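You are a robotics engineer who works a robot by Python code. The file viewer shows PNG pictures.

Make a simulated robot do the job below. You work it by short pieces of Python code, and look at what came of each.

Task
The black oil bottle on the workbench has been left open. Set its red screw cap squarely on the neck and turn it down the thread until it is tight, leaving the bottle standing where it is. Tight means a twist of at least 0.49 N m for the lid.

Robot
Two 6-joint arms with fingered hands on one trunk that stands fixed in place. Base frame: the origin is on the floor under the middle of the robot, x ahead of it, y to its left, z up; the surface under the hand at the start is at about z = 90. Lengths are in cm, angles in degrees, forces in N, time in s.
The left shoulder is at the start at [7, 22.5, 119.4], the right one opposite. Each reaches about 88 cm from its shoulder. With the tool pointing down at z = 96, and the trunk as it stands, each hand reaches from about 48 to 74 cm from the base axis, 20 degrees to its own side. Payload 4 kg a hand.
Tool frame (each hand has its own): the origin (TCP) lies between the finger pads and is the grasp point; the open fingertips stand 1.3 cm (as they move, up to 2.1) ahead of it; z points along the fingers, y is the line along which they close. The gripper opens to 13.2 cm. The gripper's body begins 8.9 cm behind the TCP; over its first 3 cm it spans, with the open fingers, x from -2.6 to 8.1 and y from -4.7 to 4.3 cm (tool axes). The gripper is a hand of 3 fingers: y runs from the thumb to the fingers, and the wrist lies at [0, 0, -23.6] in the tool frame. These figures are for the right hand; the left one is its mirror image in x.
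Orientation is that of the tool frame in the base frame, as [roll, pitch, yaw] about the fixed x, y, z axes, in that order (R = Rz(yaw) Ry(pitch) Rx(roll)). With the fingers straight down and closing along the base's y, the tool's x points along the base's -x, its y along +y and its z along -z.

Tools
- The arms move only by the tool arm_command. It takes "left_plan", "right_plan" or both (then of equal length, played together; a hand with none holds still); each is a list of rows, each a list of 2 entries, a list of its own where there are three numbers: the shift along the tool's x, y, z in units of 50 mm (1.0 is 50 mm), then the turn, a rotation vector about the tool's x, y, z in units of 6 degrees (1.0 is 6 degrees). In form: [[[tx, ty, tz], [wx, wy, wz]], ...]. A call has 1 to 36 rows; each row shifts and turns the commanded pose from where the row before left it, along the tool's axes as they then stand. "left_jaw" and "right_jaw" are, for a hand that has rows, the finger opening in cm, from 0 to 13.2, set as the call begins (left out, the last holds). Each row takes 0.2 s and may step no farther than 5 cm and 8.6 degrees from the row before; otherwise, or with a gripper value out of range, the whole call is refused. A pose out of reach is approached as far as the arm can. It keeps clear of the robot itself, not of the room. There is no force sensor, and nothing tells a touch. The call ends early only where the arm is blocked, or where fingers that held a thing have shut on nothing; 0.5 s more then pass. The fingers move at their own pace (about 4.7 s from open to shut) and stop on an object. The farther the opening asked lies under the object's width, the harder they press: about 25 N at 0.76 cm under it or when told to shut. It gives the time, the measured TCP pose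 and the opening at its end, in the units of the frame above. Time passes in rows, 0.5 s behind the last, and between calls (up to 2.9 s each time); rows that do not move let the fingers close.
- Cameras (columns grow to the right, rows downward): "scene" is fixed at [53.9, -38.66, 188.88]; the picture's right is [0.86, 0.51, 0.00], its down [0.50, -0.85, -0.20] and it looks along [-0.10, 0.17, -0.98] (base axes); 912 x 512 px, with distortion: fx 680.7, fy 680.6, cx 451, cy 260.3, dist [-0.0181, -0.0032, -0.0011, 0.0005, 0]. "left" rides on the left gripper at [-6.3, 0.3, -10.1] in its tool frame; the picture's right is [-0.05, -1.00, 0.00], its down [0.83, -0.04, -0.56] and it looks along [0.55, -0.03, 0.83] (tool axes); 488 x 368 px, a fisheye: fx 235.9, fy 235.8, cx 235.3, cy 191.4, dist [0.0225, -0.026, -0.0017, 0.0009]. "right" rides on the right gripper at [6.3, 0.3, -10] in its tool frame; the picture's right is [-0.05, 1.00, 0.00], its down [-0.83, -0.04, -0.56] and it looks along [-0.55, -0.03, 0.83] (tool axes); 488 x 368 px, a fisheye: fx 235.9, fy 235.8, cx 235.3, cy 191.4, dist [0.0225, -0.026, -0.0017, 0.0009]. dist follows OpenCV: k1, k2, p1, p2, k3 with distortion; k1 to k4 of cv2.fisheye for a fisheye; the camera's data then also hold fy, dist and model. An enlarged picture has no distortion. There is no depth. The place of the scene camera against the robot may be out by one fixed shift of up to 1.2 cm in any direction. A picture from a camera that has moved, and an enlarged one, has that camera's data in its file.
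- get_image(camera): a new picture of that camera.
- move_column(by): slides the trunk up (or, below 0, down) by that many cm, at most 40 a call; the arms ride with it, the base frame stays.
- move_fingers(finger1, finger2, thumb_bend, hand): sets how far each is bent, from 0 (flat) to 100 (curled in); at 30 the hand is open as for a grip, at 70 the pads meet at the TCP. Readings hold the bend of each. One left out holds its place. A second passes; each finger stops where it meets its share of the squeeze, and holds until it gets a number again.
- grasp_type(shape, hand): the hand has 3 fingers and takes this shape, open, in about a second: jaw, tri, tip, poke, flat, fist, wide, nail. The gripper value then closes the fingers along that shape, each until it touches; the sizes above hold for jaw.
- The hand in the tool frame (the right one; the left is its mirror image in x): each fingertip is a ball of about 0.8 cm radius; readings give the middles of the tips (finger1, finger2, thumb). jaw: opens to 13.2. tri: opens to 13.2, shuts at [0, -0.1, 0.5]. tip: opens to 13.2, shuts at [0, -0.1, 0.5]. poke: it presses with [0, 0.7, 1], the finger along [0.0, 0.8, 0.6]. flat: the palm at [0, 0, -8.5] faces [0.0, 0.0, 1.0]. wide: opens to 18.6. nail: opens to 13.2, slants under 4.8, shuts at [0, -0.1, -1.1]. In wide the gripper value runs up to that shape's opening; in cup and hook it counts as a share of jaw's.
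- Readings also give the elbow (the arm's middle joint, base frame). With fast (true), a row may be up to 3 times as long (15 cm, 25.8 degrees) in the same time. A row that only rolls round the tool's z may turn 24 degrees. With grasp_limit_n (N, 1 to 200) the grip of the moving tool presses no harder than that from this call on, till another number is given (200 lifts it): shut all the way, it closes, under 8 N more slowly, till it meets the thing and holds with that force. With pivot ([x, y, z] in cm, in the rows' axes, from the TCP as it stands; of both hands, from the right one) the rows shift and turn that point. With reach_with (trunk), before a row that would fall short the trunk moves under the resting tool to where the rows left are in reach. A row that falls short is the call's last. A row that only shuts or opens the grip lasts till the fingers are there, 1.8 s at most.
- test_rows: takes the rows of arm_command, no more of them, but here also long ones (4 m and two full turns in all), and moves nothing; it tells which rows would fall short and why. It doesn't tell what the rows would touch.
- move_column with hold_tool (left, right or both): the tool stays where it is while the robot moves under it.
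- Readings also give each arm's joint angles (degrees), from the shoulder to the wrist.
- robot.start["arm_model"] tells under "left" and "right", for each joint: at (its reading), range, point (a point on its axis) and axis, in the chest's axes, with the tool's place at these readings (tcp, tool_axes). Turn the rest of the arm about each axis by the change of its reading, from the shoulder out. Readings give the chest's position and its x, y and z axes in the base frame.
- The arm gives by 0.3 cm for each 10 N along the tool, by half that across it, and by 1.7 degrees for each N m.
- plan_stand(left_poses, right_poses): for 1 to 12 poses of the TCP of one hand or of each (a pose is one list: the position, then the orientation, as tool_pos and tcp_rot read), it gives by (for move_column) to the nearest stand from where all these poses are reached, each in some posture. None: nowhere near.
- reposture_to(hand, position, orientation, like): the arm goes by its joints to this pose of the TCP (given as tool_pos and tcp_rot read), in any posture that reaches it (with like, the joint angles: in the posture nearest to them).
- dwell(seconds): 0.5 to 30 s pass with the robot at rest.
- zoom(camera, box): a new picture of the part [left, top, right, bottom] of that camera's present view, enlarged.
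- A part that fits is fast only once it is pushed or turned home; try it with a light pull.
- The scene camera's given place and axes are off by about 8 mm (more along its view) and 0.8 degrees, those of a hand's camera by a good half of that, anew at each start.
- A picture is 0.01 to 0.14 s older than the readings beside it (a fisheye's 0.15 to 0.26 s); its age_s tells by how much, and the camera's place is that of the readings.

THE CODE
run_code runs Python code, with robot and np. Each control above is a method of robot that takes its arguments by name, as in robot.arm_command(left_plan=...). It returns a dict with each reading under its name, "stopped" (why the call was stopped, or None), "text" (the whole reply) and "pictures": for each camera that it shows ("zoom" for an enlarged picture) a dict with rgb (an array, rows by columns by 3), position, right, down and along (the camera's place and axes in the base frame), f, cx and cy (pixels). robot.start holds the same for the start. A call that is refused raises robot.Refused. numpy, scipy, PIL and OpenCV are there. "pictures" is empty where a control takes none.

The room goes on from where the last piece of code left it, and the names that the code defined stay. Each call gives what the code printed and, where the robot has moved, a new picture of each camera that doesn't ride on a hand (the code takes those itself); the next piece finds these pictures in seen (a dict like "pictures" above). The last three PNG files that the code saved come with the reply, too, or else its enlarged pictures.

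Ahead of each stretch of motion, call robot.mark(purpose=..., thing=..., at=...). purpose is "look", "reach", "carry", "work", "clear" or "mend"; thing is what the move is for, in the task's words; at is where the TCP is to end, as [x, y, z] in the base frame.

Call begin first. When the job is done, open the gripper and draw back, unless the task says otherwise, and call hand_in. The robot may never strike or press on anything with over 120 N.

Request:
begin()

```text
The code runs in /workdir/runs/start0.
t: 0.0
left_tool_pos: [54.69, 22.49, 123.96]
left_tcp_rot: [-179.9, -0.1, -179.9]
left_opening: 13.19
left_shape: jaw
left_bend: [30.0, 30.0, 30.0]
left_fingertips: [[-1.22, 7.39, 0.49], [1.21, 7.33, 0.53], [0.0, -7.55, 0.41]]
left_joint angles: [161.6, 0.0, 0.0, 77.7, 0.0, -82.9, 90.0]
left_elbow: [20.49, 22.63, 148.77]
right_tool_pos: [54.8, -22.47, 124.1]
right_tcp_rot: [-179.9, -0.1, 180.0]
right_opening: 13.21
right_shape: jaw
right_bend: [30.0, 30.0, 30.0]
right_fingertips: [[1.25, 7.39, 0.49], [-1.31, 7.41, 0.47], [-0.02, -7.43, 0.34]]
right_joint angles: [161.6, 0.0, 0.0, 77.5, 0.0, -83.1, -90.0]
right_elbow: [20.17, -22.53, 149.12]
trunk travel left (down, up): [-72.7, 11.3]
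chest position: [2.3, -0.09, 119.42]
chest axes: [[0.9998, 0.0, -0.0191], [0.0, 1.0, 0.0], [0.0191, 0.0, 0.9998]]
at 0 s; pictures: scene
```

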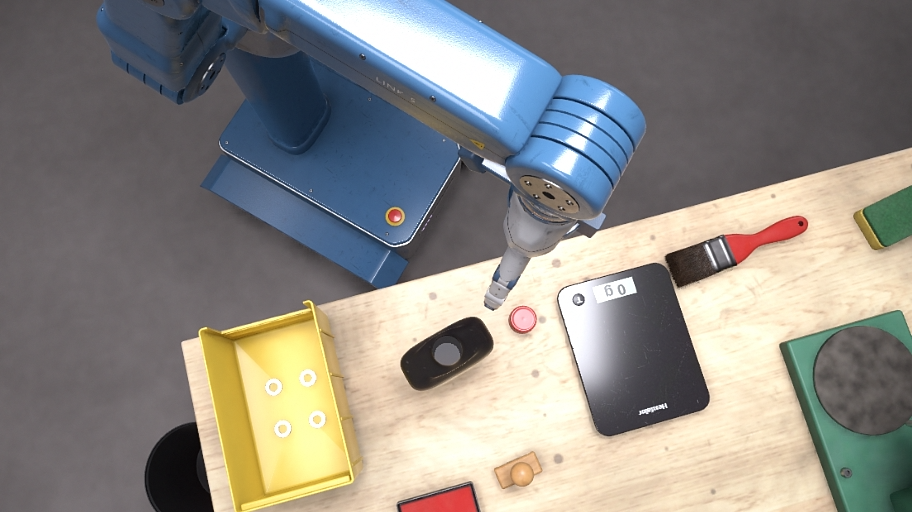

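```python
import numpy as np, cv2
from PIL import Image
print(robot.start.keys())
print(robot.start['arm_model'])
s=robot.start['pictures']['scene']
print({k:v for k,v in s.items() if k!='rgb'})
z=robot.zoom(camera='scene',box=[385,280,565,400])
print(z['text'])
Z0=z['pictures']['zoom']
print({k:v for k,v in Z0.items() if k!='rgb'}, Z0['rgb'].shape)
Image.fromarray(Z0['rgb']).save('z.png')
L0=robot.get_image(camera='left')['pictures']['left']
R0=robot.get_image(camera='right')['pictures']['right']
for p in (L0,R0): print({k:v for k,v in p.items() if k!='rgb'})
Image.fromarray(L0['rgb']).resize((976,736),Image.LANCZOS).save('l.png')
Image.fromarray(R0['rgb']).resize((976,736),Image.LANCZOS).save('r.png')
```

```text
dict_keys(['stopped', 'text', 't', 'left_tool_pos', 'left_tcp_rot', 'left_opening', 'left_shape', 'left_bend', 'left_fingertips', 'left_joint angles', 'left_elbow', 'right_tool_pos', 'right_tcp_rot', 'right_opening', 'right_shape', 'right_bend', 'right_fingertips', 'right_joint angles', 'right_elbow', 'trunk travel left (down, up)', 'chest position', 'chest axes', 'pictures', 'arm_model'])
{'left': {'at': [161.62, 0.01, 0.0, 77.71, 0.0, -82.9, 90.0], 'range': [[-66.0, 170.0], [-23.0, 147.0], [0.0, 0.0], [2.0, 144.0], [-164.0, 164.0], [-115.0, 115.0], [-172.0, 172.0]], 'point': [[4.71, 15.5, 0.14], [4.71, 22.5, 0.14], [7.59, 22.5, 9.38], [17.16, 22.5, 30.04], [27.54, 22.5, 32.15], [49.05, 22.5, 30.27], [49.25, 22.5, 24.77]], 'axis': [[0.0, -1.0, 0.0], [-0.9549, 0.0, 0.2971], [0.0, 0.0, 0.0], [0.0, 1.0, -0.0001], [-0.9962, 0.0, 0.087], [0.0, -1.0, 0.0], [-0.0367, 0.0, 0.9993]], 'slides': [False, False, False, False, False, False, False], 'tcp': [49.91, 22.5, 6.65], 'tool_axes': [[-0.9993, 0.0, -0.0367], [0.0, 1.0, 0.0], [0.0367, 0.0, -0.9993]]}, 'right': {'at':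 [161.62, 0.0, 0.0, 77.54, 0.0, -83.08, -90.0], 'range': [[-66.0, 170.0], [-23.0, 147.0], [0.0, 0.0], [2.0, 144.0], [-164.0, 164.0], [-115.0, 115.0], [-172.0, 172.0]], 'point': [[4.71, -15.5, 0.13], [4.71, -22.5, 0.13], [7.59, -22.5, 9.37], [17.16, -22.5, 30.04], [27.53, -22.5, 32.18], [49.04, -22.5, 30.37], [49.25, -22.5, 24.87]], 'axis': [[0.0, -1.0, 0.0], [0.9549, 0.0, -0.297], [0.0, 0.0, 0.0], [0.0, 1.0, 0.0], [0.9965, 0.0, -0.0839], [0.0, -1.0, 0.0], [0.0367, 0.0, -0.9993]], 'slides': [False, False, False, False, False, False, False], 'tcp': [49.91, -22.5, 6.75], 'tool_axes': [[-0.9993, 0.0, -0.0367], [0.0, 1.0, 0.0], [0.0367, 0.0, -0.9993]]}}
{'position': array([ 53.9 , -38.66, 188.88]), 'right': array([0.8627, 0.5057, 0.    ]), 'down': array([ 0.4956, -0.8455, -0.1986]), 'along': array([-0.1005,  0.1714, -0.9801]), 'f': 680.7, 'cx': 451.0, 'cy': 260.3, 'fy': 680.6, 'dist': array([-0.0181, -0.0032, -0.0011,  0.0005,  0.    ]), 'model': 'radial', 'age_s': 0.094}
4.27 times; it has an f, cx and cy of its own
{'position': array([ 53.9 , -38.66, 188.88]), 'right': array([0.8627, 0.5057, 0.    ]), 'down': array([ 0.4956, -0.8455, -0.1986]), 'along': array([-0.1005,  0.1714, -0.9801]), 'f': 2907.6, 'cx': 353.3, 'cy': -84.3, 'age_s': 0.094} (514, 912, 3)
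{'position': array([ 61.01,  22.75, 133.99]), 'right': array([ 5.100e-02, -9.986e-01, -2.000e-04]), 'down': array([-0.8296, -0.0425,  0.5568]), 'along': array([-0.556 , -0.0283, -0.8307]), 'f': 235.9, 'cx': 235.3, 'cy': 191.4, 'fy': 235.8, 'dist': array([ 0.0225, -0.026 , -0.0017,  0.0009]), 'model': 'fisheye', 'age_s': 0.246}
{'position': array([ 48.47, -21.99, 134.27]), 'right': array([ 5.200e-02,  9.986e-01, -3.000e-04]), 'down': array([ 0.8313, -0.0432,  0.5543]), 'along': array([ 0.5536, -0.0291, -0.8323]), 'f': 235.9, 'cx': 235.3, 'cy': 191.4, 'fy': 235.8, 'dist': array([ 0.0225, -0.026 , -0.0017,  0.0009]), 'model': 'fisheye', 'age_s': 0.252}
at 0 s; pictures: z.png, l.png, r.png
```

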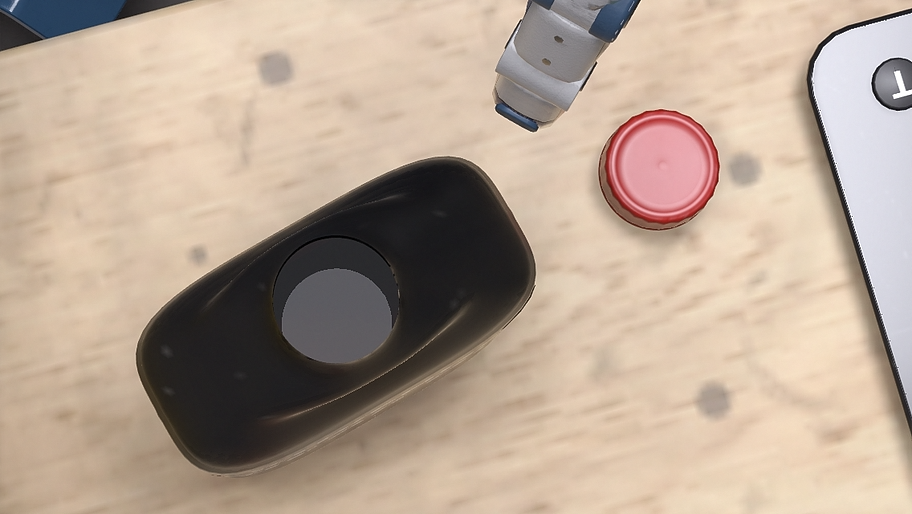

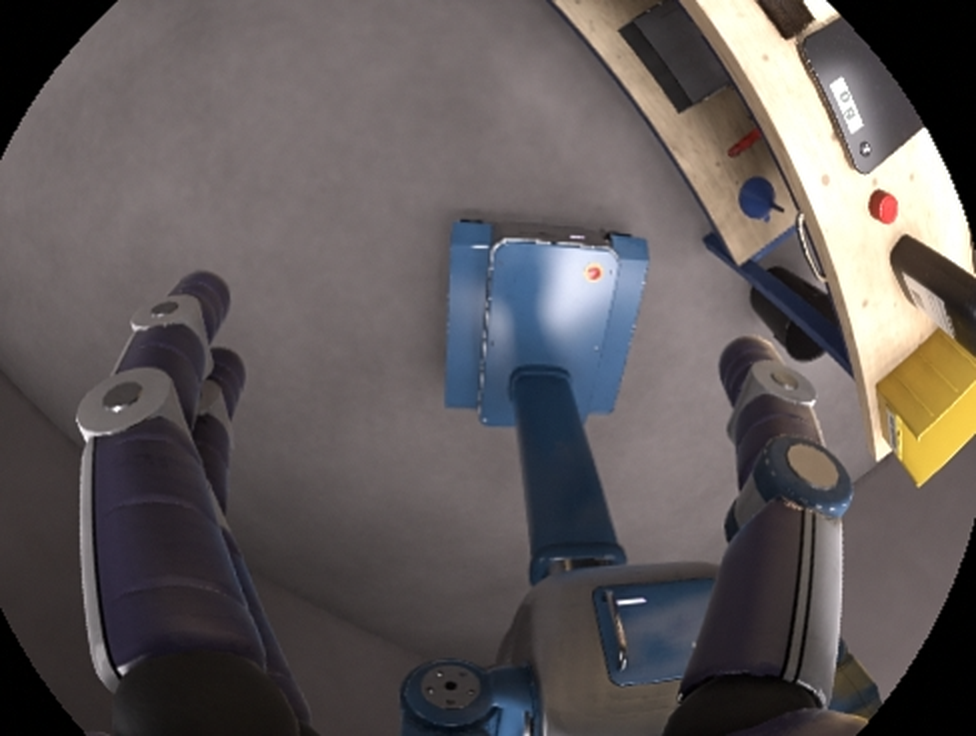

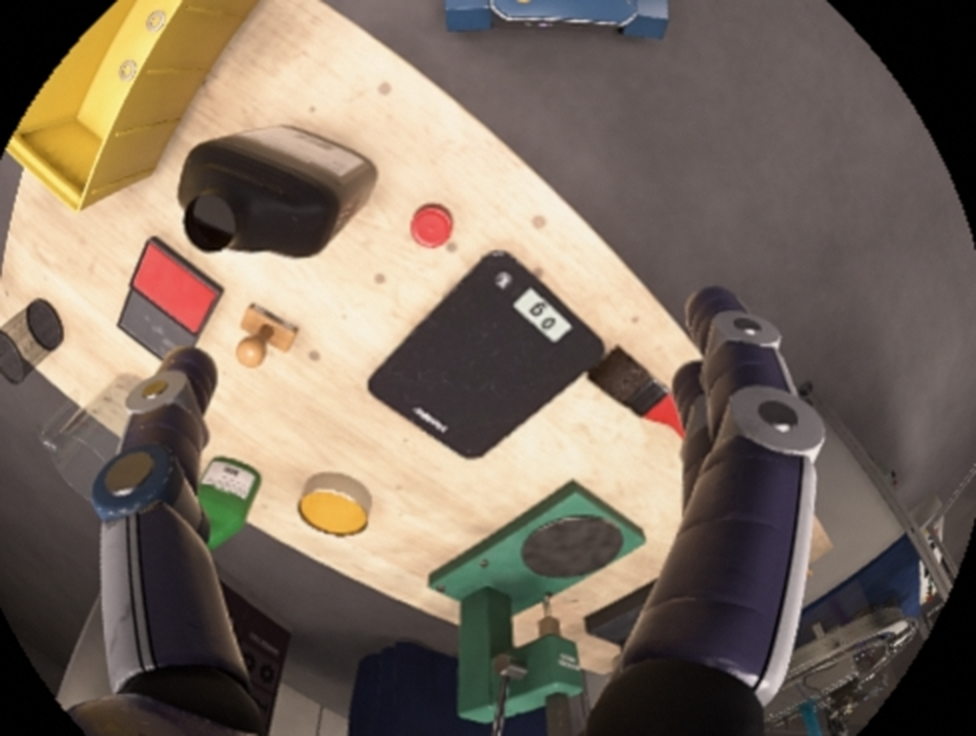

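```python
from scipy.spatial.transform import Rotation as Rot
def ray(p,u,v):
    f=p['f'];fy=p.get('fy',f)
    K=np.array([[f,0,p['cx']],[0,fy,p['cy']],[0,0,1.]])
    pt=np.array([[[u,v]]],float)
    if 'dist' in p and p.get('model')=='fisheye':
        x,y=cv2.fisheye.undistortPoints(pt,K,np.array(p['dist'],float))[0,0]
    elif 'dist' in p:
        x,y=cv2.undistortPoints(pt,K,np.array(p['dist'],float))[0,0]
    else:
        x,y=(u-p['cx'])/f,(v-p['cy'])/fy
    d=x*p['right']+y*p['down']+p['along']
    return np.array(p['position'],float),d/np.linalg.norm(d)
def proj(p,P):
    P=np.atleast_2d(np.array(P,float))-p['position']
    c=np.stack([P@p['right'],P@p['down'],P@p['along']],1)
    f=p['f'];fy=p.get('fy',f)
    K=np.array([[f,0,p['cx']],[0,fy,p['cy']],[0,0,1.]])
    if 'dist' in p and p.get('model')=='fisheye':
        r=np.hypot(c[:,0],c[:,1]);th=np.arctan2(r,c[:,2]);k=p['dist']
        td=th*(1+k[0]*th**2+k[1]*th**4+k[2]*th**6+k[3]*th**8)
        return np.stack([p['cx']+f*td*c[:,0]/r,p['cy']+fy*td*c[:,1]/r],1)
    d=np.array(p.get('dist',np.zeros(5)),float)
    return cv2.projectPoints(c,np.zeros(3),np.zeros(3),K,d)[0][:,0]
def onz(p,u,v,z):
    o,d=ray(p,u,v);return o+d*(z-o[2])/d[2]
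def tri(*rays):
    A=np.zeros((3,3));b=np.zeros(3)
    for o,d in rays:
        M=np.eye(3)-np.outer(d,d);A+=M;b+=M@o
    X=np.linalg.solve(A,b)
    return X,[round(float(np.linalg.norm(np.cross(X-o,d))),2) for o,d in rays]
np.set_printoptions(precision=2,suppress=True)
S0=s
print('cap',tri(ray(Z0,661,163),ray(R0,431/2,227/2)),tri(ray(Z0,661,163),ray(R0,431/2,227/2),ray(L0,887/2,208/2)))
print('neck',tri(ray(Z0,336,300),ray(R0,210/2,222/2)))
def zoom(cam,box,fn=None):
    p=robot.zoom(camera=cam,box=box)['pictures']['zoom']
    if fn: Image.fromarray(p['rgb']).save(fn)
    return p
ZR=zoom('right',[80,45,240,150],'zr.png')
ZL=zoom('left',[405,80,488,190],'zl.png')
a=ZR['rgb'].astype(float)/255
Image.fromarray((a**0.5*255).astype(np.uint8)).save('zr2.png')
```

```text
cap (array([ 56.82, -25.25, 101.75]), [0.06, 0.06]) (array([ 58.65, -24.91,  93.29]), [1.83, 1.19, 1.3])
neck (array([ 51.48, -34.31, 114.72]), [0.57, 0.57])
at 0 s; pictures: zr.png, zl.png, zr2.png
```

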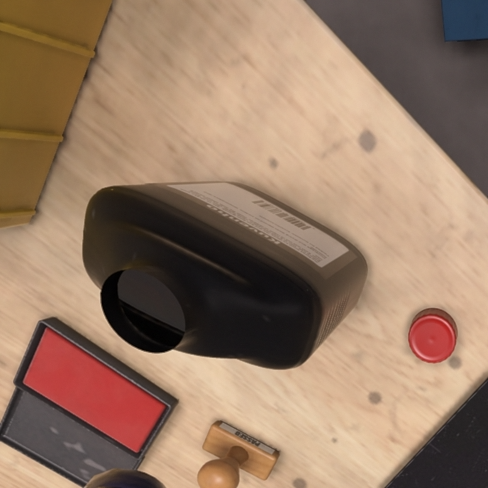

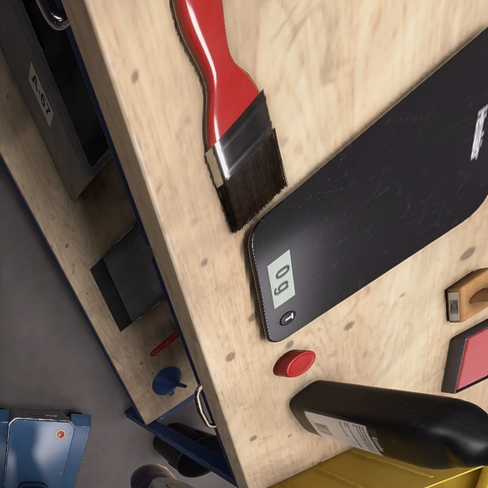

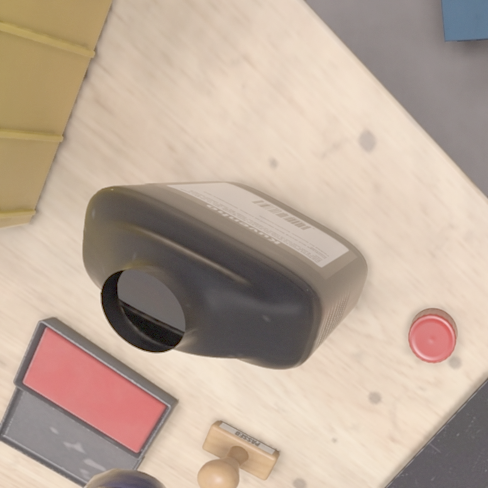

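```python
ZS=zoom('scene',[370,230,700,460],'a.png')
ZR2=zoom('right',[140,30,330,200]); Image.fromarray(ZR2['rgb']).resize((976,976),Image.LANCZOS).save('b.png')
ZL2=zoom('left',[405,70,488,160]); Image.fromarray(ZL2['rgb']).resize((976,976),Image.LANCZOS).save('c.png')
for p in (ZS,ZR2,ZL2): print({k:v for k,v in p.items() if k!='rgb'},p['rgb'].shape)
```

```text
{'position': array([ 53.9 , -38.66, 188.88]), 'right': array([0.86, 0.51, 0.  ]), 'down': array([ 0.5 , -0.85, -0.2 ]), 'along': array([-0.1 ,  0.17, -0.98]), 'f': 1513.1, 'cx': 268.4, 'cy': 67.3, 'age_s': 0.094} (514, 912, 3)
{'position': array([ 48.47, -21.99, 134.27]), 'right': array([ 0.05,  1.  , -0.  ]), 'down': array([ 0.83, -0.04,  0.55]), 'along': array([ 0.55, -0.03, -0.83]), 'f': 475.5, 'cx': 244.8, 'cy': 442.0, 'age_s': 0.252} (488, 488, 3)
{'position': array([ 61.01,  22.75, 133.99]), 'right': array([ 0.05, -1.  , -0.  ]), 'down': array([-0.83, -0.04,  0.56]), 'along': array([-0.56, -0.03, -0.83]), 'f': 246.2, 'cx': -40.2, 'cy': 527.8, 'age_s': 0.246} (488, 488, 3)
at 0 s; pictures: a.png, b.png, c.png
```

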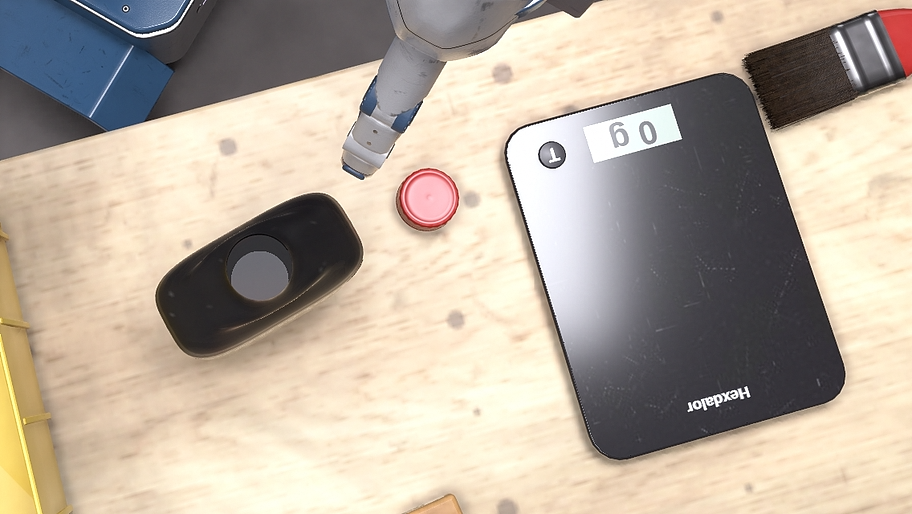

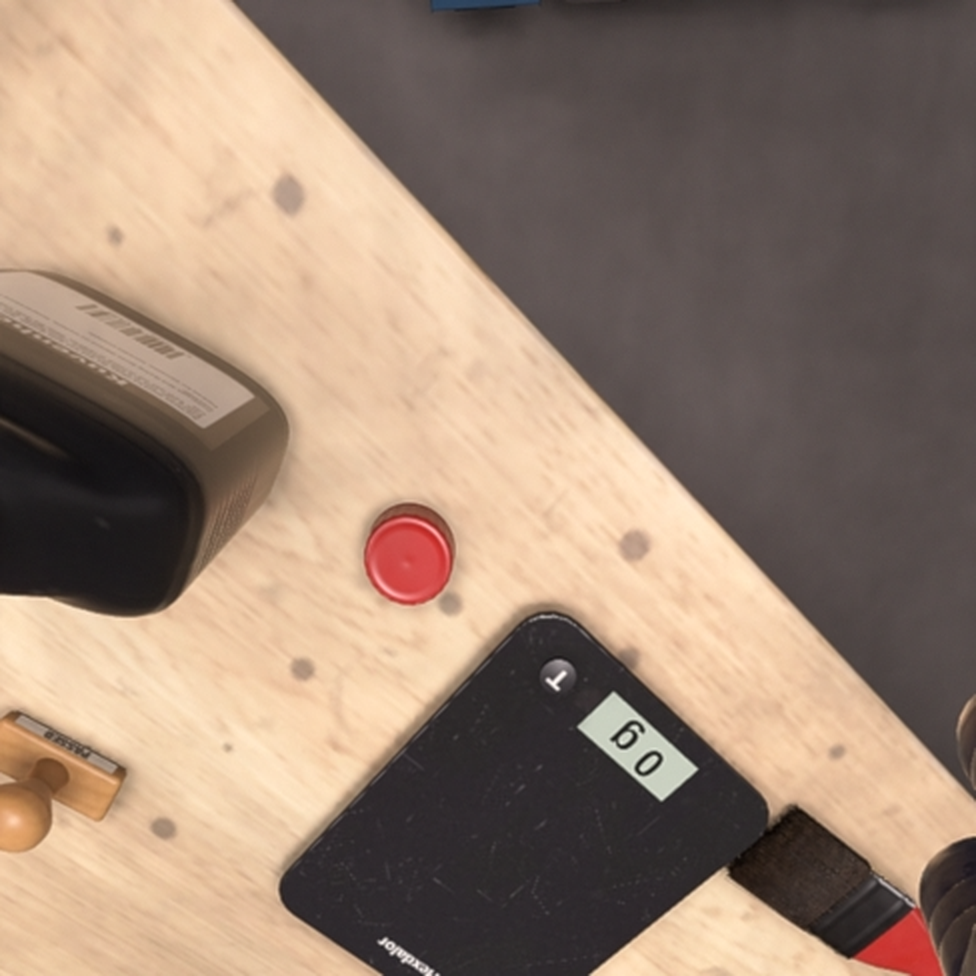

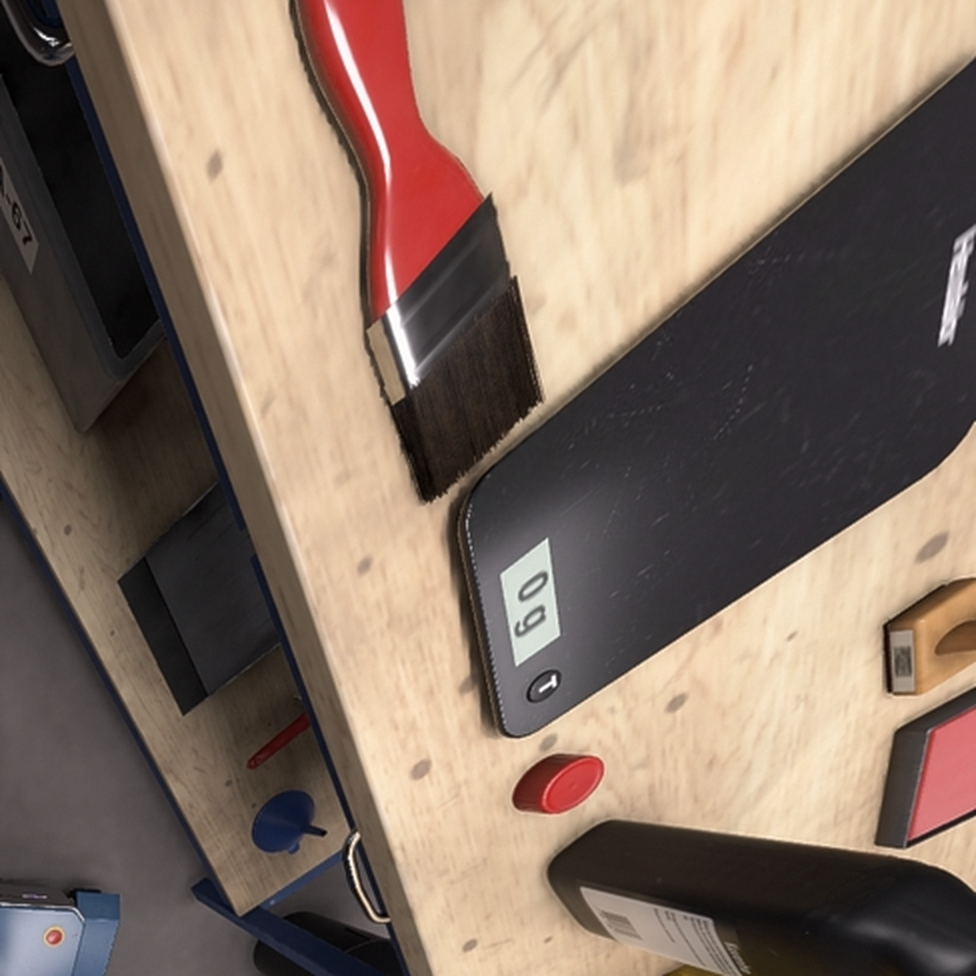

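```python
from scipy.optimize import least_squares
def h(u,v): return ((u+.5)/2-.5,(v+.5)/2-.5)
obs=[] # name, cam, pic, uv
T={'k1':((228,146),(288,194),(470,946)),'k2':((187,243),(115,236),(549,938)),'k3':((471,199),(450,603),(548,741)),
'k4':((455,319),(302,668),(676,703)),'k5':((502,73),(635,545),(421,769)),'k6':((477,412),(228,748),(792,637)),
'k7':((507,508),(163,828),(932,546)),'k8':((716,16),(837,751),(364,565)),
'd1':((583,125),(614,691),(516,665)),'d2':((670,104),(697,769),(499,574)),'d3':((682,140),(661,800),(548,538)),'d4':((594,162),(578,727),(560,634)),
'cap':((429,197),(406,564),(574,783))}
for n,(a,b,c) in T.items():
    obs+= [(n,'scene',ZS,a),(n,'right',ZR2,h(*b)),(n,'left',ZL2,h(*c))]
obs+=[('neck','scene',Z0,(336,300)),('neck','right',ZR,(144,310))]
def corr(p,x):
    q=dict(p);B=np.stack([p['right'],p['down'],p['along']],1)
    q['position']=p['position']+B@x[:3]
    B2=B@Rot.from_rotvec(np.radians(x[3:6])).as_matrix()
    q['right'],q['down'],q['along']=B2.T
    return q
CAMS=['scene','right','left']
def BA(obs,verbose=True):
    names=sorted({o[0] for o in obs})
    X0=[]
    for n in names:
        rs=[ray(o[2],*o[3]) for o in obs if o[0]==n]
        X0.append(tri(*rs)[0] if len(rs)>1 else rs[0][0]+rs[0][1]*40)
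    def res(x):
        r=[]
        cs={c:x[6*i:6*i+6] for i,c in enumerate(CAMS)}
        zt=x[18];P=dict(zip(names,x[19:].reshape(-1,3)))
        for n,c,p,uv in obs:
            o,d=ray(corr(p,cs[c]),*uv);v=P[n]-o;v/=np.linalg.norm(v)
            r+=list(np.cross(v,d)/(0.0008 if c=='scene' else 0.0015))
        for n in names:
            if n[0]=='k': r.append((P[n][2]-zt)/0.02)
        r.append((zt-90)/1.0)
        r+=list(cs['scene']/np.array([.8,.8,1.1,.5,.5,.5]))
        for c in ('right','left'): r+=list(cs[c]/np.array([.25,.25,.35,.3,.3,.3]))
        return np.array(r)
    x0=np.concatenate([np.zeros(18),[90],np.ravel(X0)])
    so=least_squares(res,x0)
    x=so.x;sd=np.sqrt(np.diag(np.linalg.inv(so.jac.T@so.jac)))
    cs={c:x[6*i:6*i+6] for i,c in enumerate(CAMS)}
    P=dict(zip(names,x[19:].reshape(-1,3)));SD=dict(zip(names,sd[19:].reshape(-1,3)))
    if verbose:
        print('cost',so.cost,'zt',x[18],sd[18]);print(cs)
        for n in names: print(n,P[n],SD[n])
    return cs,P,x[18],so
cs,P,zt,so=BA(obs)
```

```text
cost 11.04183802706147 zt 90.14175011471151 0.4309006429882368
{'scene': array([ 0.15,  1.46, -0.95, -0.76,  0.54,  0.62]), 'right': array([ 0.16,  0.04,  0.13, -0.02,  0.08,  0.02]), 'left': array([ 0.02,  0.14,  0.18, -0.16,  0.01, -0.03])}
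cap [ 59.62 -25.97  92.28] [0.26 0.3  0.43]
d1 [ 66.06 -16.84  92.04] [0.27 0.26 0.42]
d2 [ 70.36 -12.69  91.94] [0.28 0.25 0.42]
d3 [ 72.03 -14.43  92.  ] [0.29 0.26 0.42]
d4 [ 67.79 -18.57  92.02] [0.28 0.27 0.42]
k1 [ 46.42 -29.26  90.14] [0.27 0.32 0.43]
k2 [ 47.37 -36.1   90.14] [0.28 0.37 0.43]
k3 [ 62.12 -24.35  90.14] [0.27 0.3  0.43]
k4 [ 64.88 -31.74  90.14] [0.28 0.34 0.43]
k5 [ 59.92 -15.88  90.14] [0.26 0.26 0.43]
k6 [ 68.88 -36.21  90.14] [0.3  0.37 0.43]
k7 [ 73.37 -40.56  90.14] [0.33 0.41 0.43]
k8 [70.67 -5.26 90.14] [0.29 0.24 0.43]
neck [ 52.77 -36.17 111.14] [0.24 0.34 0.36]
at 0 s; pictures: none, as the robot has not moved
```

```python
Zc=corr(Z0,cs['scene']);ZRc=corr(ZR,cs['right']);ZLc=corr(ZL,cs['left']);ZSc=corr(ZS,cs['scene'])
out=[(137,355),(150,320),(200,277),(290,222),(380,175),(440,156),(475,165),(510,210),(535,265),(528,295),(470,345),(380,400),(290,450),(230,473),(195,465),(160,420)]
O=np.array([onz(Zc,u,v,105)[:2] for u,v in out]);print(O)
rect=cv2.minAreaRect(O.astype(np.float32));print(rect)
print('cap dia',np.linalg.norm(onz(Zc,601,168,92)-onz(Zc,720,168,92)))
print('neck dia',np.linalg.norm(onz(Zc,272,300,111.1)-onz(Zc,400,300,111.1)))
print('scale',[onz(ZSc,u,v,92)[:2] for u,v in [(505,150),(520,128),(593,445)]])
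def rpy(R): return list(np.round(Rot.from_matrix(R).as_euler('xyz',degrees=True),2))
def Rm(e): return Rot.from_euler('xyz',e,degrees=True).as_matrix()
for y in (-22,-25,-26,-28,-31,-33):
    for az in (-90,-110,-70):
        zt_=np.array([np.cos(np.radians(az)),np.sin(np.radians(az)),0]);xt=np.array([0,0,-1.]);R=np.stack([xt,np.cross(zt_,xt),zt_],1)
        try:
            r=robot.plan_stand(left_poses=[[55,y,100]+[float(v) for v in rpy(R)]]);print(y,az,r['text'])
        except Exception as e: print(y,az,e)
```

```text
[[ 48.43 -40.06]
 [ 48.25 -39.02]
 [ 48.88 -37.24]
 [ 50.35 -34.57]
 [ 51.94 -32.09]
 [ 53.18 -30.75]
 [ 54.2  -30.47]
 [ 55.72 -31.11]
 [ 57.12 -32.14]
 [ 57.36 -32.99]
 [ 56.61 -35.07]
 [ 55.13 -37.71]
 [ 53.59 -40.21]
 [ 52.42 -41.62]
 [ 51.44 -41.92]
 [ 49.93 -41.32]]
((52.72694396972656, -36.159400939941406), (11.740108489990234, 5.7048821449279785), 60.73507308959961)
cap dia 4.0024876104386164
neck dia 3.427560380931981
scale [array([ 62.39, -20.75]), array([ 62.56, -18.99]), array([ 75.94, -34.48])]
solution.py:74: UserWarning: Gimbal lock detected. Setting third angle to zero since it is not possible to uniquely determine all angles.
-22 -90 by: 10.0
-22 -110 by: None
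-22 -70 by: None
-25 -90 by: None
-25 -110 by: None
-25 -70 by: None
-26 -90 by: None
-26 -110 by: None
-26 -70 by: None
-28 -90 by: None
-28 -110 by: None
-28 -70 by: None
-31 -90 by: None
-31 -110 by: None
-31 -70 by: None
-33 -90 by: None
-33 -110 by: None
-33 -70 by: None
at 0 s; pictures: scene
```

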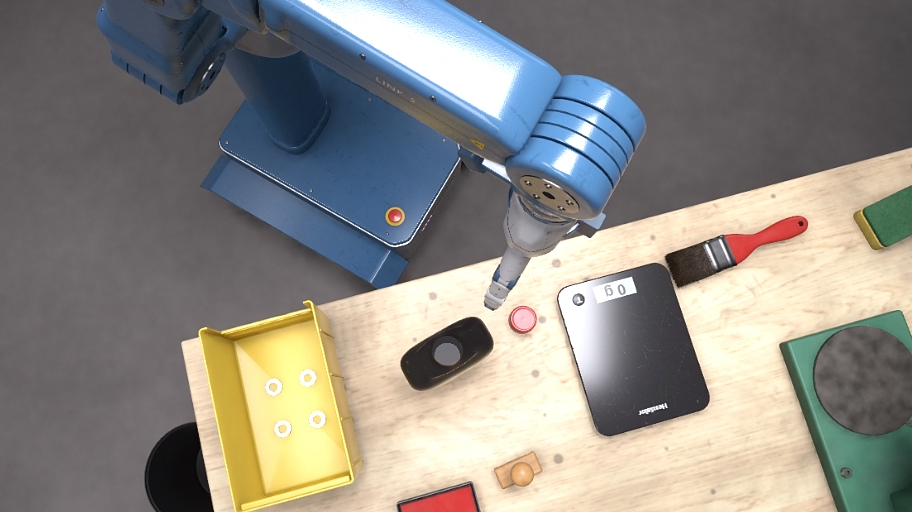

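```python
AM=robot.start['arm_model']['right']
last=robot.start
def FK(q,st=None,AM=AM):
    st=st or last
    R=np.eye(3);t=np.zeros(3)
    for i in range(7):
        a=np.array(AM['axis'][i],float)
        if np.linalg.norm(a)<.1: continue
        a/=np.linalg.norm(a);p=np.array(AM['point'][i])
        Ri=Rot.from_rotvec(a*np.radians(q[i]-AM['at'][i])).as_matrix()
        t=t+R@(p-Ri@p);R=R@Ri
    P=R@np.array(AM['tcp'])+t;Rt=R@np.array(AM['tool_axes']).T
    C=np.array(st['chest axes']).T
    return C@P+np.array(st['chest position']),C@Rt
print(FK(robot.start['right_joint angles']))
def IK(P,R,q0,st=None):
    idx=[0,1,3,4,5,6]
    def res(x):
        q=np.zeros(7);q[idx]=x;p,r=FK(q,st)
        return np.r_[p-P,30*Rot.from_matrix(R.T@r).as_rotvec()]
    so=least_squares(res,np.array(q0,float)[idx]);q=np.zeros(7);q[idx]=so.x
    return q,so.cost
def Rdown(az):
    x=np.array([np.cos(np.radians(az)),np.sin(np.radians(az)),0]);z=np.array([0,0,-1.])
    return np.stack([x,np.cross(z,x),z],1)
q0=robot.start['right_joint angles']
for P_,az in [((59.6,-26,92),180),((59.6,-26,92),150),((59.6,-26,92),60),((59.6,-26,115),180),((52.8,-36.2,116),240),((52.8,-36.2,112),240),((52.8,-36.2,112),260)]:
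    print(P_,az,IK(np.array(P_),Rdown(az),q0))
# clearance of hand parts from bottle outline for each azimuth
from matplotlib.path import Path
Od=np.concatenate([np.linspace(O[i],O[(i+1)%len(O)],10) for i in range(len(O))])
def boxd(pts,x0,x1,y0,y1):
    dx=np.maximum(np.maximum(x0-pts[:,0],pts[:,0]-x1),0);dy=np.maximum(np.maximum(y0-pts[:,1],pts[:,1]-y1),0);return np.hypot(dx,dy).min()
for az in range(40,220,15):
    R=Rdown(az);loc=(Od-[59.6,-26])@R[:2,:2]
    print(az,round(boxd(loc,-2.8,2.8,-5.8,5.8),2),round(boxd(loc,-2.6,8.1,-4.7,4.3),2))
```

```text
(array([ 52.34, -22.59, 125.22]), array([[-1.  ,  0.  ,  0.02],
       [ 0.  ,  1.  ,  0.  ],
       [-0.02,  0.  , -1.  ]]))
(59.6, -26, 92) 180 (array([125.65,   4.81,   0.  ,  80.17,  -3.93, -45.46, -91.15]), np.float64(4.535205095543865e-18))
(59.6, -26, 92) 150 (array([125.65,   4.82,   0.  ,  80.17,  -3.94, -45.46, -61.15]), np.float64(7.957423153223665e-18))
(59.6, -26, 92) 60 (array([125.67,   4.82,   0.  ,  80.19,  -3.94, -45.45,  28.85]), np.float64(5.1412003364801725e-17))
(59.6, -26, 115) 180 (array([144.42,   4.22,   0.  ,  69.26,  -3.55, -75.13, -91.55]), np.float64(2.0550487771561764e-19))
(52.8, -36.2, 116) 240 (array([ 156.84,   20.42,    0.  ,   83.2 ,  -19.57,  -73.24, -152.47]), np.float64(4.947275680626528e-28))
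(52.8, -36.2, 112) 240 (array([ 154.85,   21.75,    0.  ,   87.39,  -21.33,  -67.29, -151.05]), np.float64(8.221592385606147e-26))
(52.8, -36.2, 112) 260 (array([ 154.85,   21.76,    0.  ,   87.39,  -21.33,  -67.29, -171.05]), np.float64(2.4060932506214027e-26))
Traceback (most recent call last):
  File "code6", line 31, in <module>
    from matplotlib.path import Path
ModuleNotFoundError: No module named 'matplotlib'
at 0 s; pictures: none, as the robot has not moved
```

```python
ZH=zoom('scene',[430,60,700,320],'a.png')
ZN=zoom('scene',[400,320,500,380]);a=ZN['rgb']/255.;Image.fromarray((a**0.5*255).astype(np.uint8)).save('b.png')
ZNR=zoom('right',[82,85,132,135]);a=ZNR['rgb']/255.;Image.fromarray((a**0.5*255).astype(np.uint8)).resize((976,976),Image.LANCZOS).save('c.png')
```

```text
at 0 s; pictures: a.png, b.png, c.png
```

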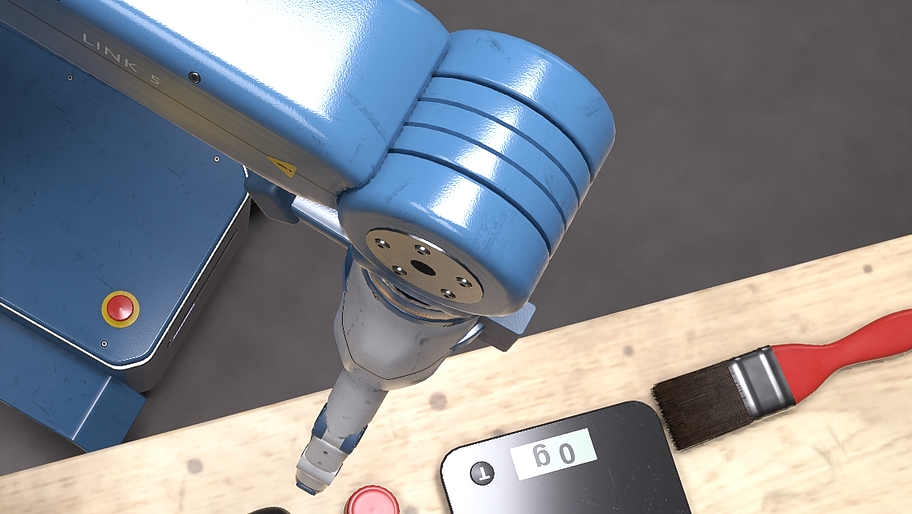

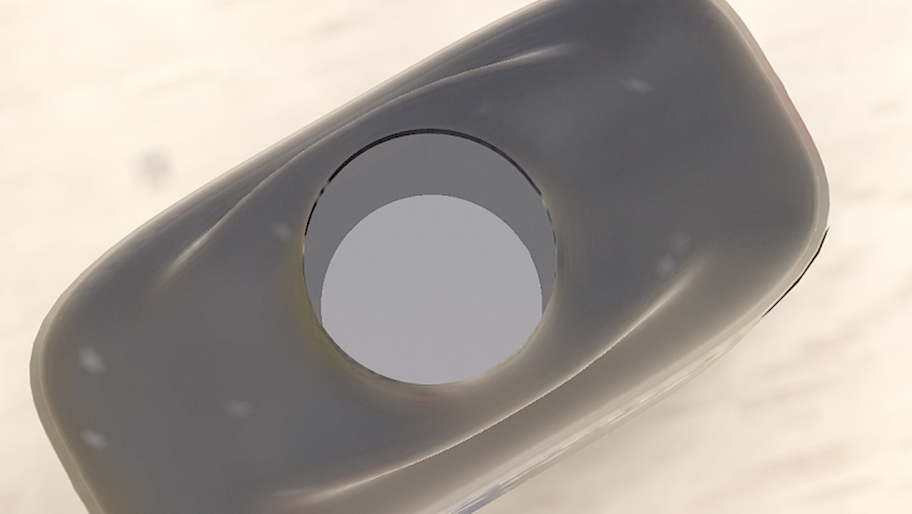

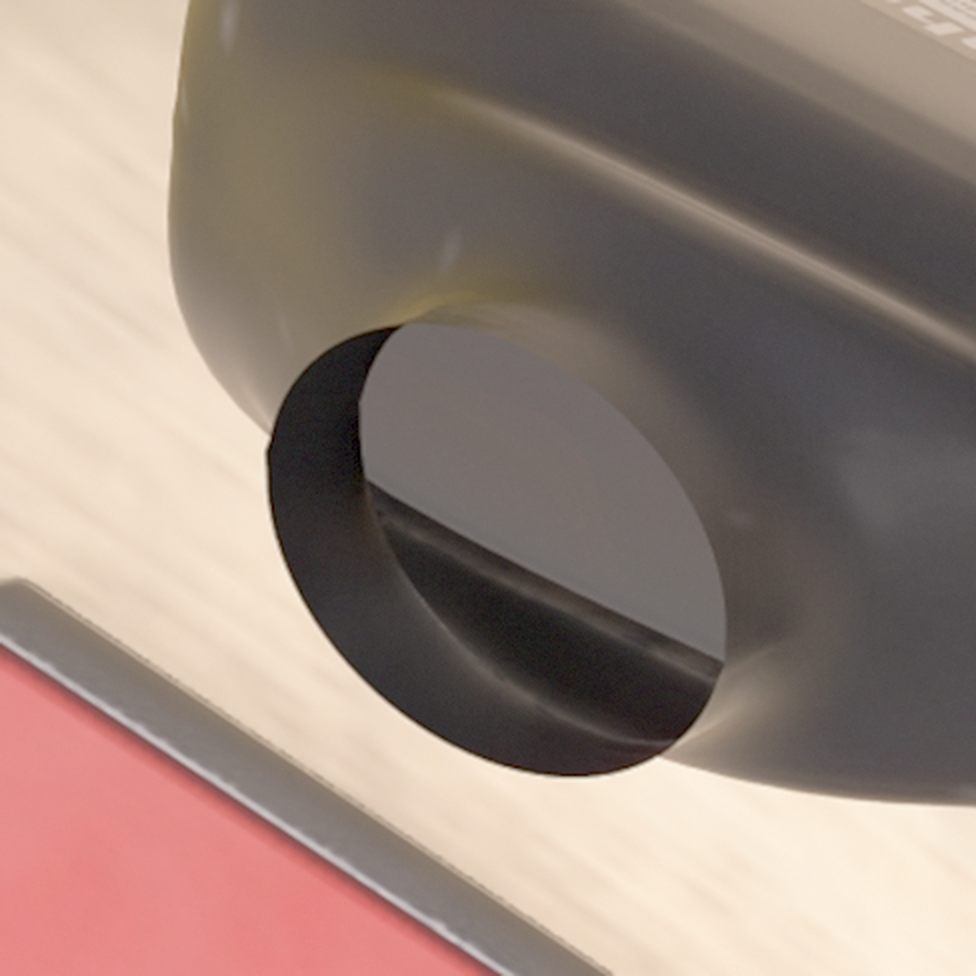

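```python
Od=np.concatenate([np.linspace(O[i],O[(i+1)%len(O)],10) for i in range(len(O))])
def boxd(pts,x0,x1,y0,y1):
    dx=np.maximum(np.maximum(x0-pts[:,0],pts[:,0]-x1),0);dy=np.maximum(np.maximum(y0-pts[:,1],pts[:,1]-y1),0);return np.hypot(dx,dy).min()
for az in range(40,220,10):
    R=Rdown(az);loc=(Od-[59.6,-26])@R[:2,:2]
    print(az,'thumb',round(boxd(loc,-1.3,1.3,-5.8,0),2),'fingers',round(boxd(loc,-2.8,2.8,0,5.8),2),'bodybox',round(boxd(loc,-2.6,8.1,-4.7,4.3),2),'palm',round(boxd(loc,-2.8,2.8,-4.7,4.3),2),'cam',round(boxd(loc,0,8.5,-2.2,2.5),2))
# overlay of tool-frame rings on the scene zoom
ZHc=corr(ZH,cs['scene'])
im=ZH['rgb'].copy()
P0=np.array(robot.start['right_tool_pos']);R0_=Rm(robot.start['right_tcp_rot'])
th=np.linspace(0,2*np.pi,60)
for z_,r_,c in [(-10,4.7,(255,0,0)),(-14,4.7,(0,255,0))]:
    pts=proj(ZHc,P0+(R0_@np.stack([r_*np.cos(th),r_*np.sin(th),z_+0*th])).T)
    cv2.polylines(im,[pts.astype(np.int32)],True,c,1)
for q in [(0,-7.43,.34),(6.3,.3,-10),(0,0,-23.6),(0,-4,-23.6),(-4.5,0,-13),(-4.5,0,-10)]:
    u=proj(ZHc,P0+R0_@np.array(q))[0];cv2.circle(im,tuple(int(v) for v in u),3,(255,0,255),-1);print(q,u)
Image.fromarray(im).resize((1824,1028),Image.LANCZOS).save('a.png')
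```

```text
40 thumb 5.15 fingers 3.04 bodybox 3.24 palm 3.04 cam 5.88
50 thumb 5.12 fingers 3.49 bodybox 3.69 palm 3.49 cam 6.29
60 thumb 5.06 fingers 3.63 bodybox 3.76 palm 3.56 cam 6.36
70 thumb 4.75 fingers 3.73 bodybox 3.45 palm 3.25 cam 6.11
80 thumb 4.04 fingers 3.9 bodybox 2.74 palm 2.54 cam 5.73
90 thumb 3.17 fingers 4.16 bodybox 2.0 palm 1.81 cam 5.36
100 thumb 2.18 fingers 4.5 bodybox 1.48 palm 1.32 cam 5.02
110 thumb 1.32 fingers 4.91 bodybox 1.11 palm 0.97 cam 4.72
120 thumb 0.81 fingers 5.37 bodybox 1.07 palm 0.98 cam 4.47
130 thumb 0.47 fingers 5.85 bodybox 1.23 palm 1.18 cam 4.3
140 thumb 0.54 fingers 6.29 bodybox 1.59 palm 1.59 cam 4.22
150 thumb 0.56 fingers 6.36 bodybox 1.66 palm 1.66 cam 4.16
160 thumb 0.49 fingers 6.08 bodybox 1.35 palm 1.38 cam 3.85
170 thumb 0.64 fingers 5.59 bodybox 0.64 palm 1.01 cam 3.14
180 thumb 1.23 fingers 5.13 bodybox 0.0 palm 0.97 cam 2.27
190 thumb 2.18 fingers 4.7 bodybox 0.0 palm 1.14 cam 1.26
200 thumb 3.13 fingers 4.31 bodybox 0.0 palm 1.64 cam 0.07
210 thumb 3.92 fingers 3.98 bodybox 0.0 palm 2.42 cam 0.0
(0, -7.43, 0.34) [321.26 467.87]
(6.3, 0.3, -10) [298.45 209.96]
(0, 0, -23.6) [486.26 175.44]
(0, -4, -23.6) [428.9  277.66]
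(-4.5, 0, -13) [533.32 319.82]
(-4.5, 0, -10) [516.98 336.88]
at 0 s; pictures: a.png
```

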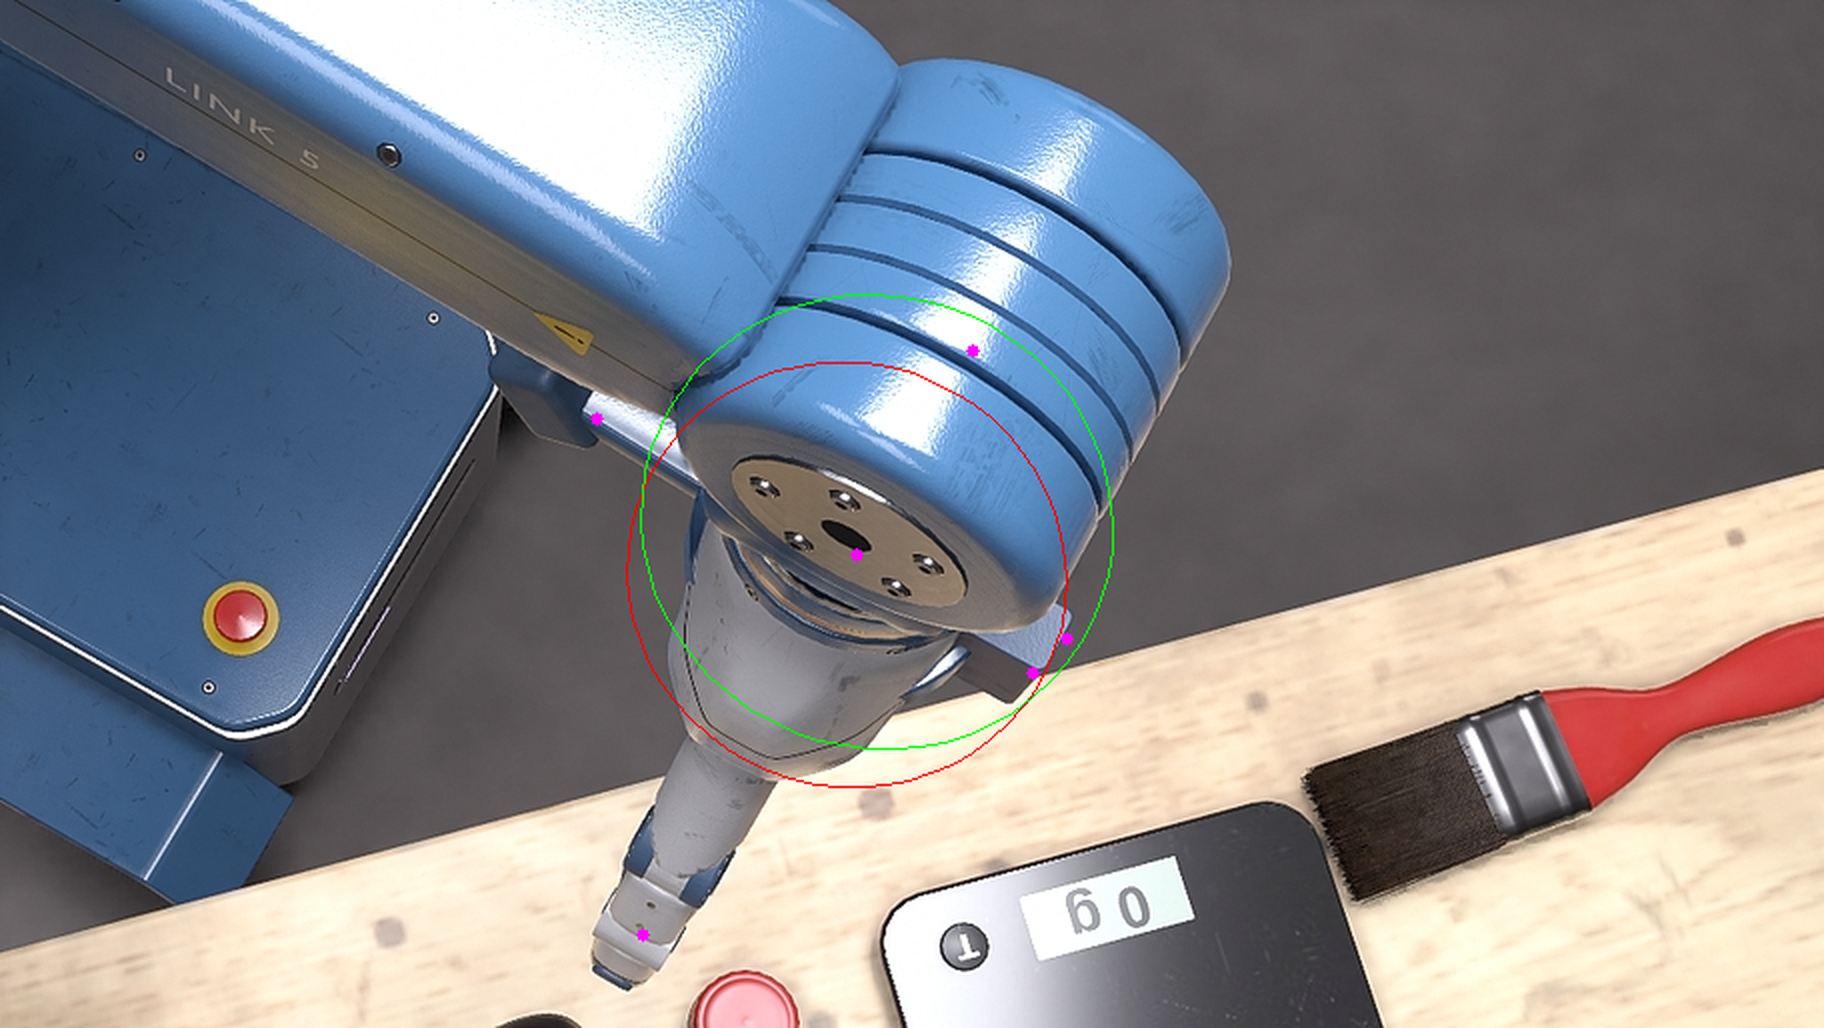

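```python
cmdP=np.array(robot.start['right_tool_pos'],float);cmdR=Rdown(180)
LOG=[]
def rows_for(poses):
    P,R=cmdP.copy(),cmdR.copy();rows=[]
    for p,r in poses:
        rows.append([[float(v) for v in R.T@(p-P)/5],[float(v) for v in np.degrees(Rot.from_matrix(R.T@r).as_rotvec())/6]]);P,R=p,r
    return rows
def az_of(R): return np.degrees(np.arctan2(R[1,0],R[0,0]))
def report(r):
    P=np.array(r['right_tool_pos']);R=Rm(r['right_tcp_rot'])
    e=np.degrees(Rot.from_matrix(cmdR.T@R).as_rotvec())
    print('t',r['t'],'stop',r['stopped'],'pos',P,'dP',P-cmdP,'az',round(az_of(R),1),'dRot(tool)',e,'open',r['right_opening'])
    print('   q',r['right_joint angles'],'tips',r['right_fingertips'],'bend',r['right_bend'],'chest',r['chest position'])
def go(poses,**kw):
    global cmdP,cmdR,last
    r=robot.arm_command(right_plan=rows_for(poses),**kw)
    cmdP,cmdR=np.array(poses[-1][0],float),poses[-1][1].copy();last=r;LOG.append((cmdP.copy(),cmdR.copy(),r));report(r)
    if r['stopped']: print(r['text'])
    return r
def ease(n,a=0.25):
    t=(np.arange(n)+.5)/n;v=np.minimum(1,np.minimum(t,1-t)/a);return np.cumsum(v)/v.sum()
def pic(cam='right',fn=None,g=1.0):
    p=robot.get_image(camera=cam)['pictures'][cam]
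    if fn:
        a=((p['rgb']/255.)**g*255).astype(np.uint8)
        Image.fromarray(a).resize((a.shape[1]*2,a.shape[0]*2),Image.LANCZOS).save(fn)
    return p
AZ=62
A=cmdP.copy();B=np.array([59.6,-26.0,108.0])
n=18;e=ease(n,0.2)
poses=[(A+(B-A)*np.array([u,u**1.5,u**1.3]),Rdown(180+(AZ-180)*u)) for u in e]
rw=rows_for(poses);print(max(np.linalg.norm(r[1]) for r in rw)*6)
print(robot.test_rows(right_plan=rw)['text'])
robot.mark(purpose='reach',thing='red screw cap',at=[59.6,-26.0,92.3])
r=go(poses,right_jaw=6.5)
R1=pic('right','r.png',0.7)
```

```text
8.169230769230793
every row is in reach
right fingertips at the last pose, as now bent (base frame): [[66.5, -28.4, 107.5], [65.3, -30.5, 107.5], [52.7, -22.5, 107.6]]
t 4.8 stop None pos [ 59.36 -26.09 108.04] dP [-0.24 -0.09  0.04] az 62.2 dRot(tool) [ 0.1 -0.2 -0.2] open 6.42
   q [146.4, 5.2, 0.0, 83.4, -4.9, -62.0, 27.2] tips [[1.14, 4.03, 0.54], [-1.22, 3.96, 0.5], [-0.06, -4.17, 0.43]] bend [51.0, 51.0, 50.0] chest [2.25, 0.06, 119.39]
at 5 s; pictures: scene, r.png
```

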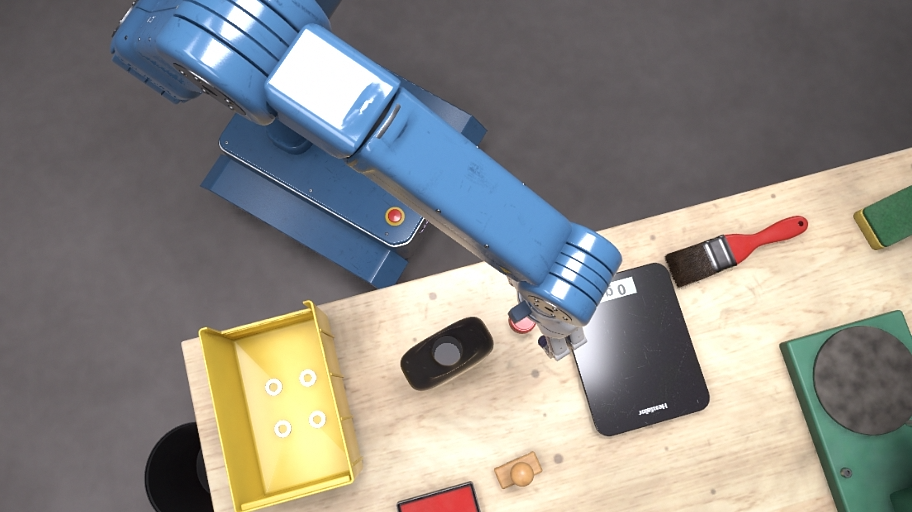

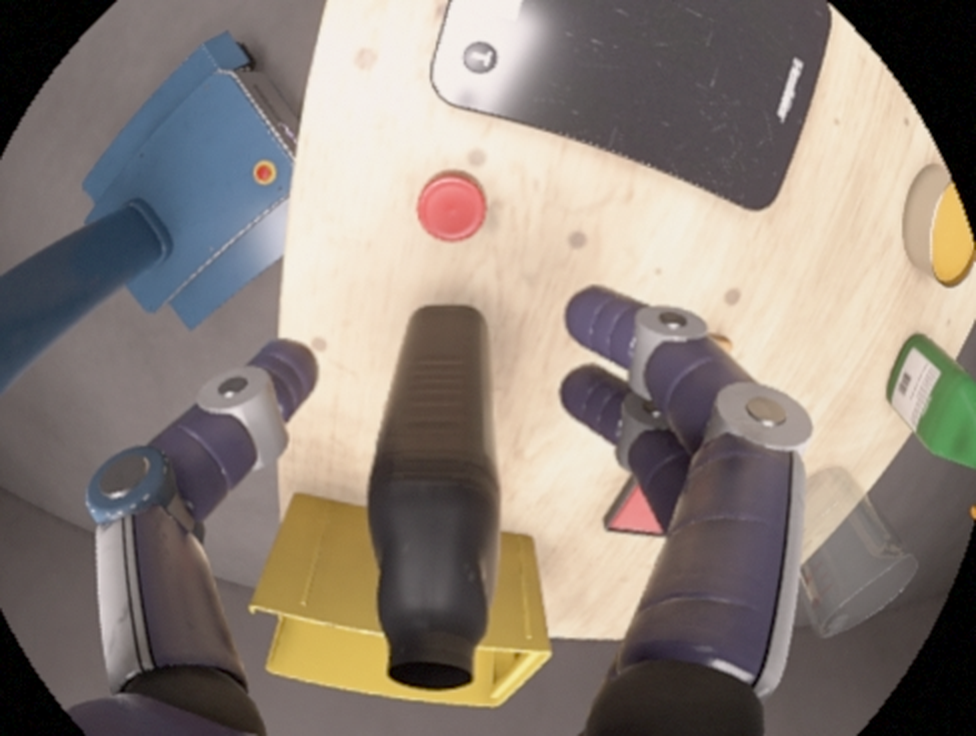

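```python
def zoom2(cam,box,fn,g=1.0):
    p=zoom(cam,box);a=((p['rgb']/255.)**g*255).astype(np.uint8)
    Image.fromarray(a).resize((a.shape[1]*2,a.shape[0]*2),Image.LANCZOS).save(fn);return p
Z1a=zoom2('right',[145,10,385,190],'a.png')
Z1n=zoom2('right',[180,285,250,355],'b.png',0.6)
Z1c=zoom2('right',[195,70,255,130],'c.png')
for p in (Z1a,Z1n,Z1c): print({k:v for k,v in p.items() if k!='rgb'})
```

```text
{'position': array([ 62.58, -20.42, 118.06]), 'right': array([ 0.86, -0.51, -0.  ]), 'down': array([-0.43, -0.71,  0.56]), 'along': array([-0.29, -0.48, -0.83]), 'f': 323.4, 'cx': 166.2, 'cy': 439.7, 'age_s': 0.222}
{'position': array([ 62.58, -20.42, 118.06]), 'right': array([ 0.86, -0.51, -0.  ]), 'down': array([-0.43, -0.71,  0.56]), 'along': array([-0.29, -0.48, -0.83]), 'f': 1140.7, 'cx': 364.6, 'cy': -477.5, 'age_s': 0.222}
{'position': array([ 62.58, -20.42, 118.06]), 'right': array([ 0.86, -0.51, -0.  ]), 'down': array([-0.43, -0.71,  0.56]), 'along': array([-0.29, -0.48, -0.83]), 'f': 1614.1, 'cx': 322.3, 'cy': 917.8, 'age_s': 0.222}
at 5 s; pictures: a.png, b.png, c.png
```

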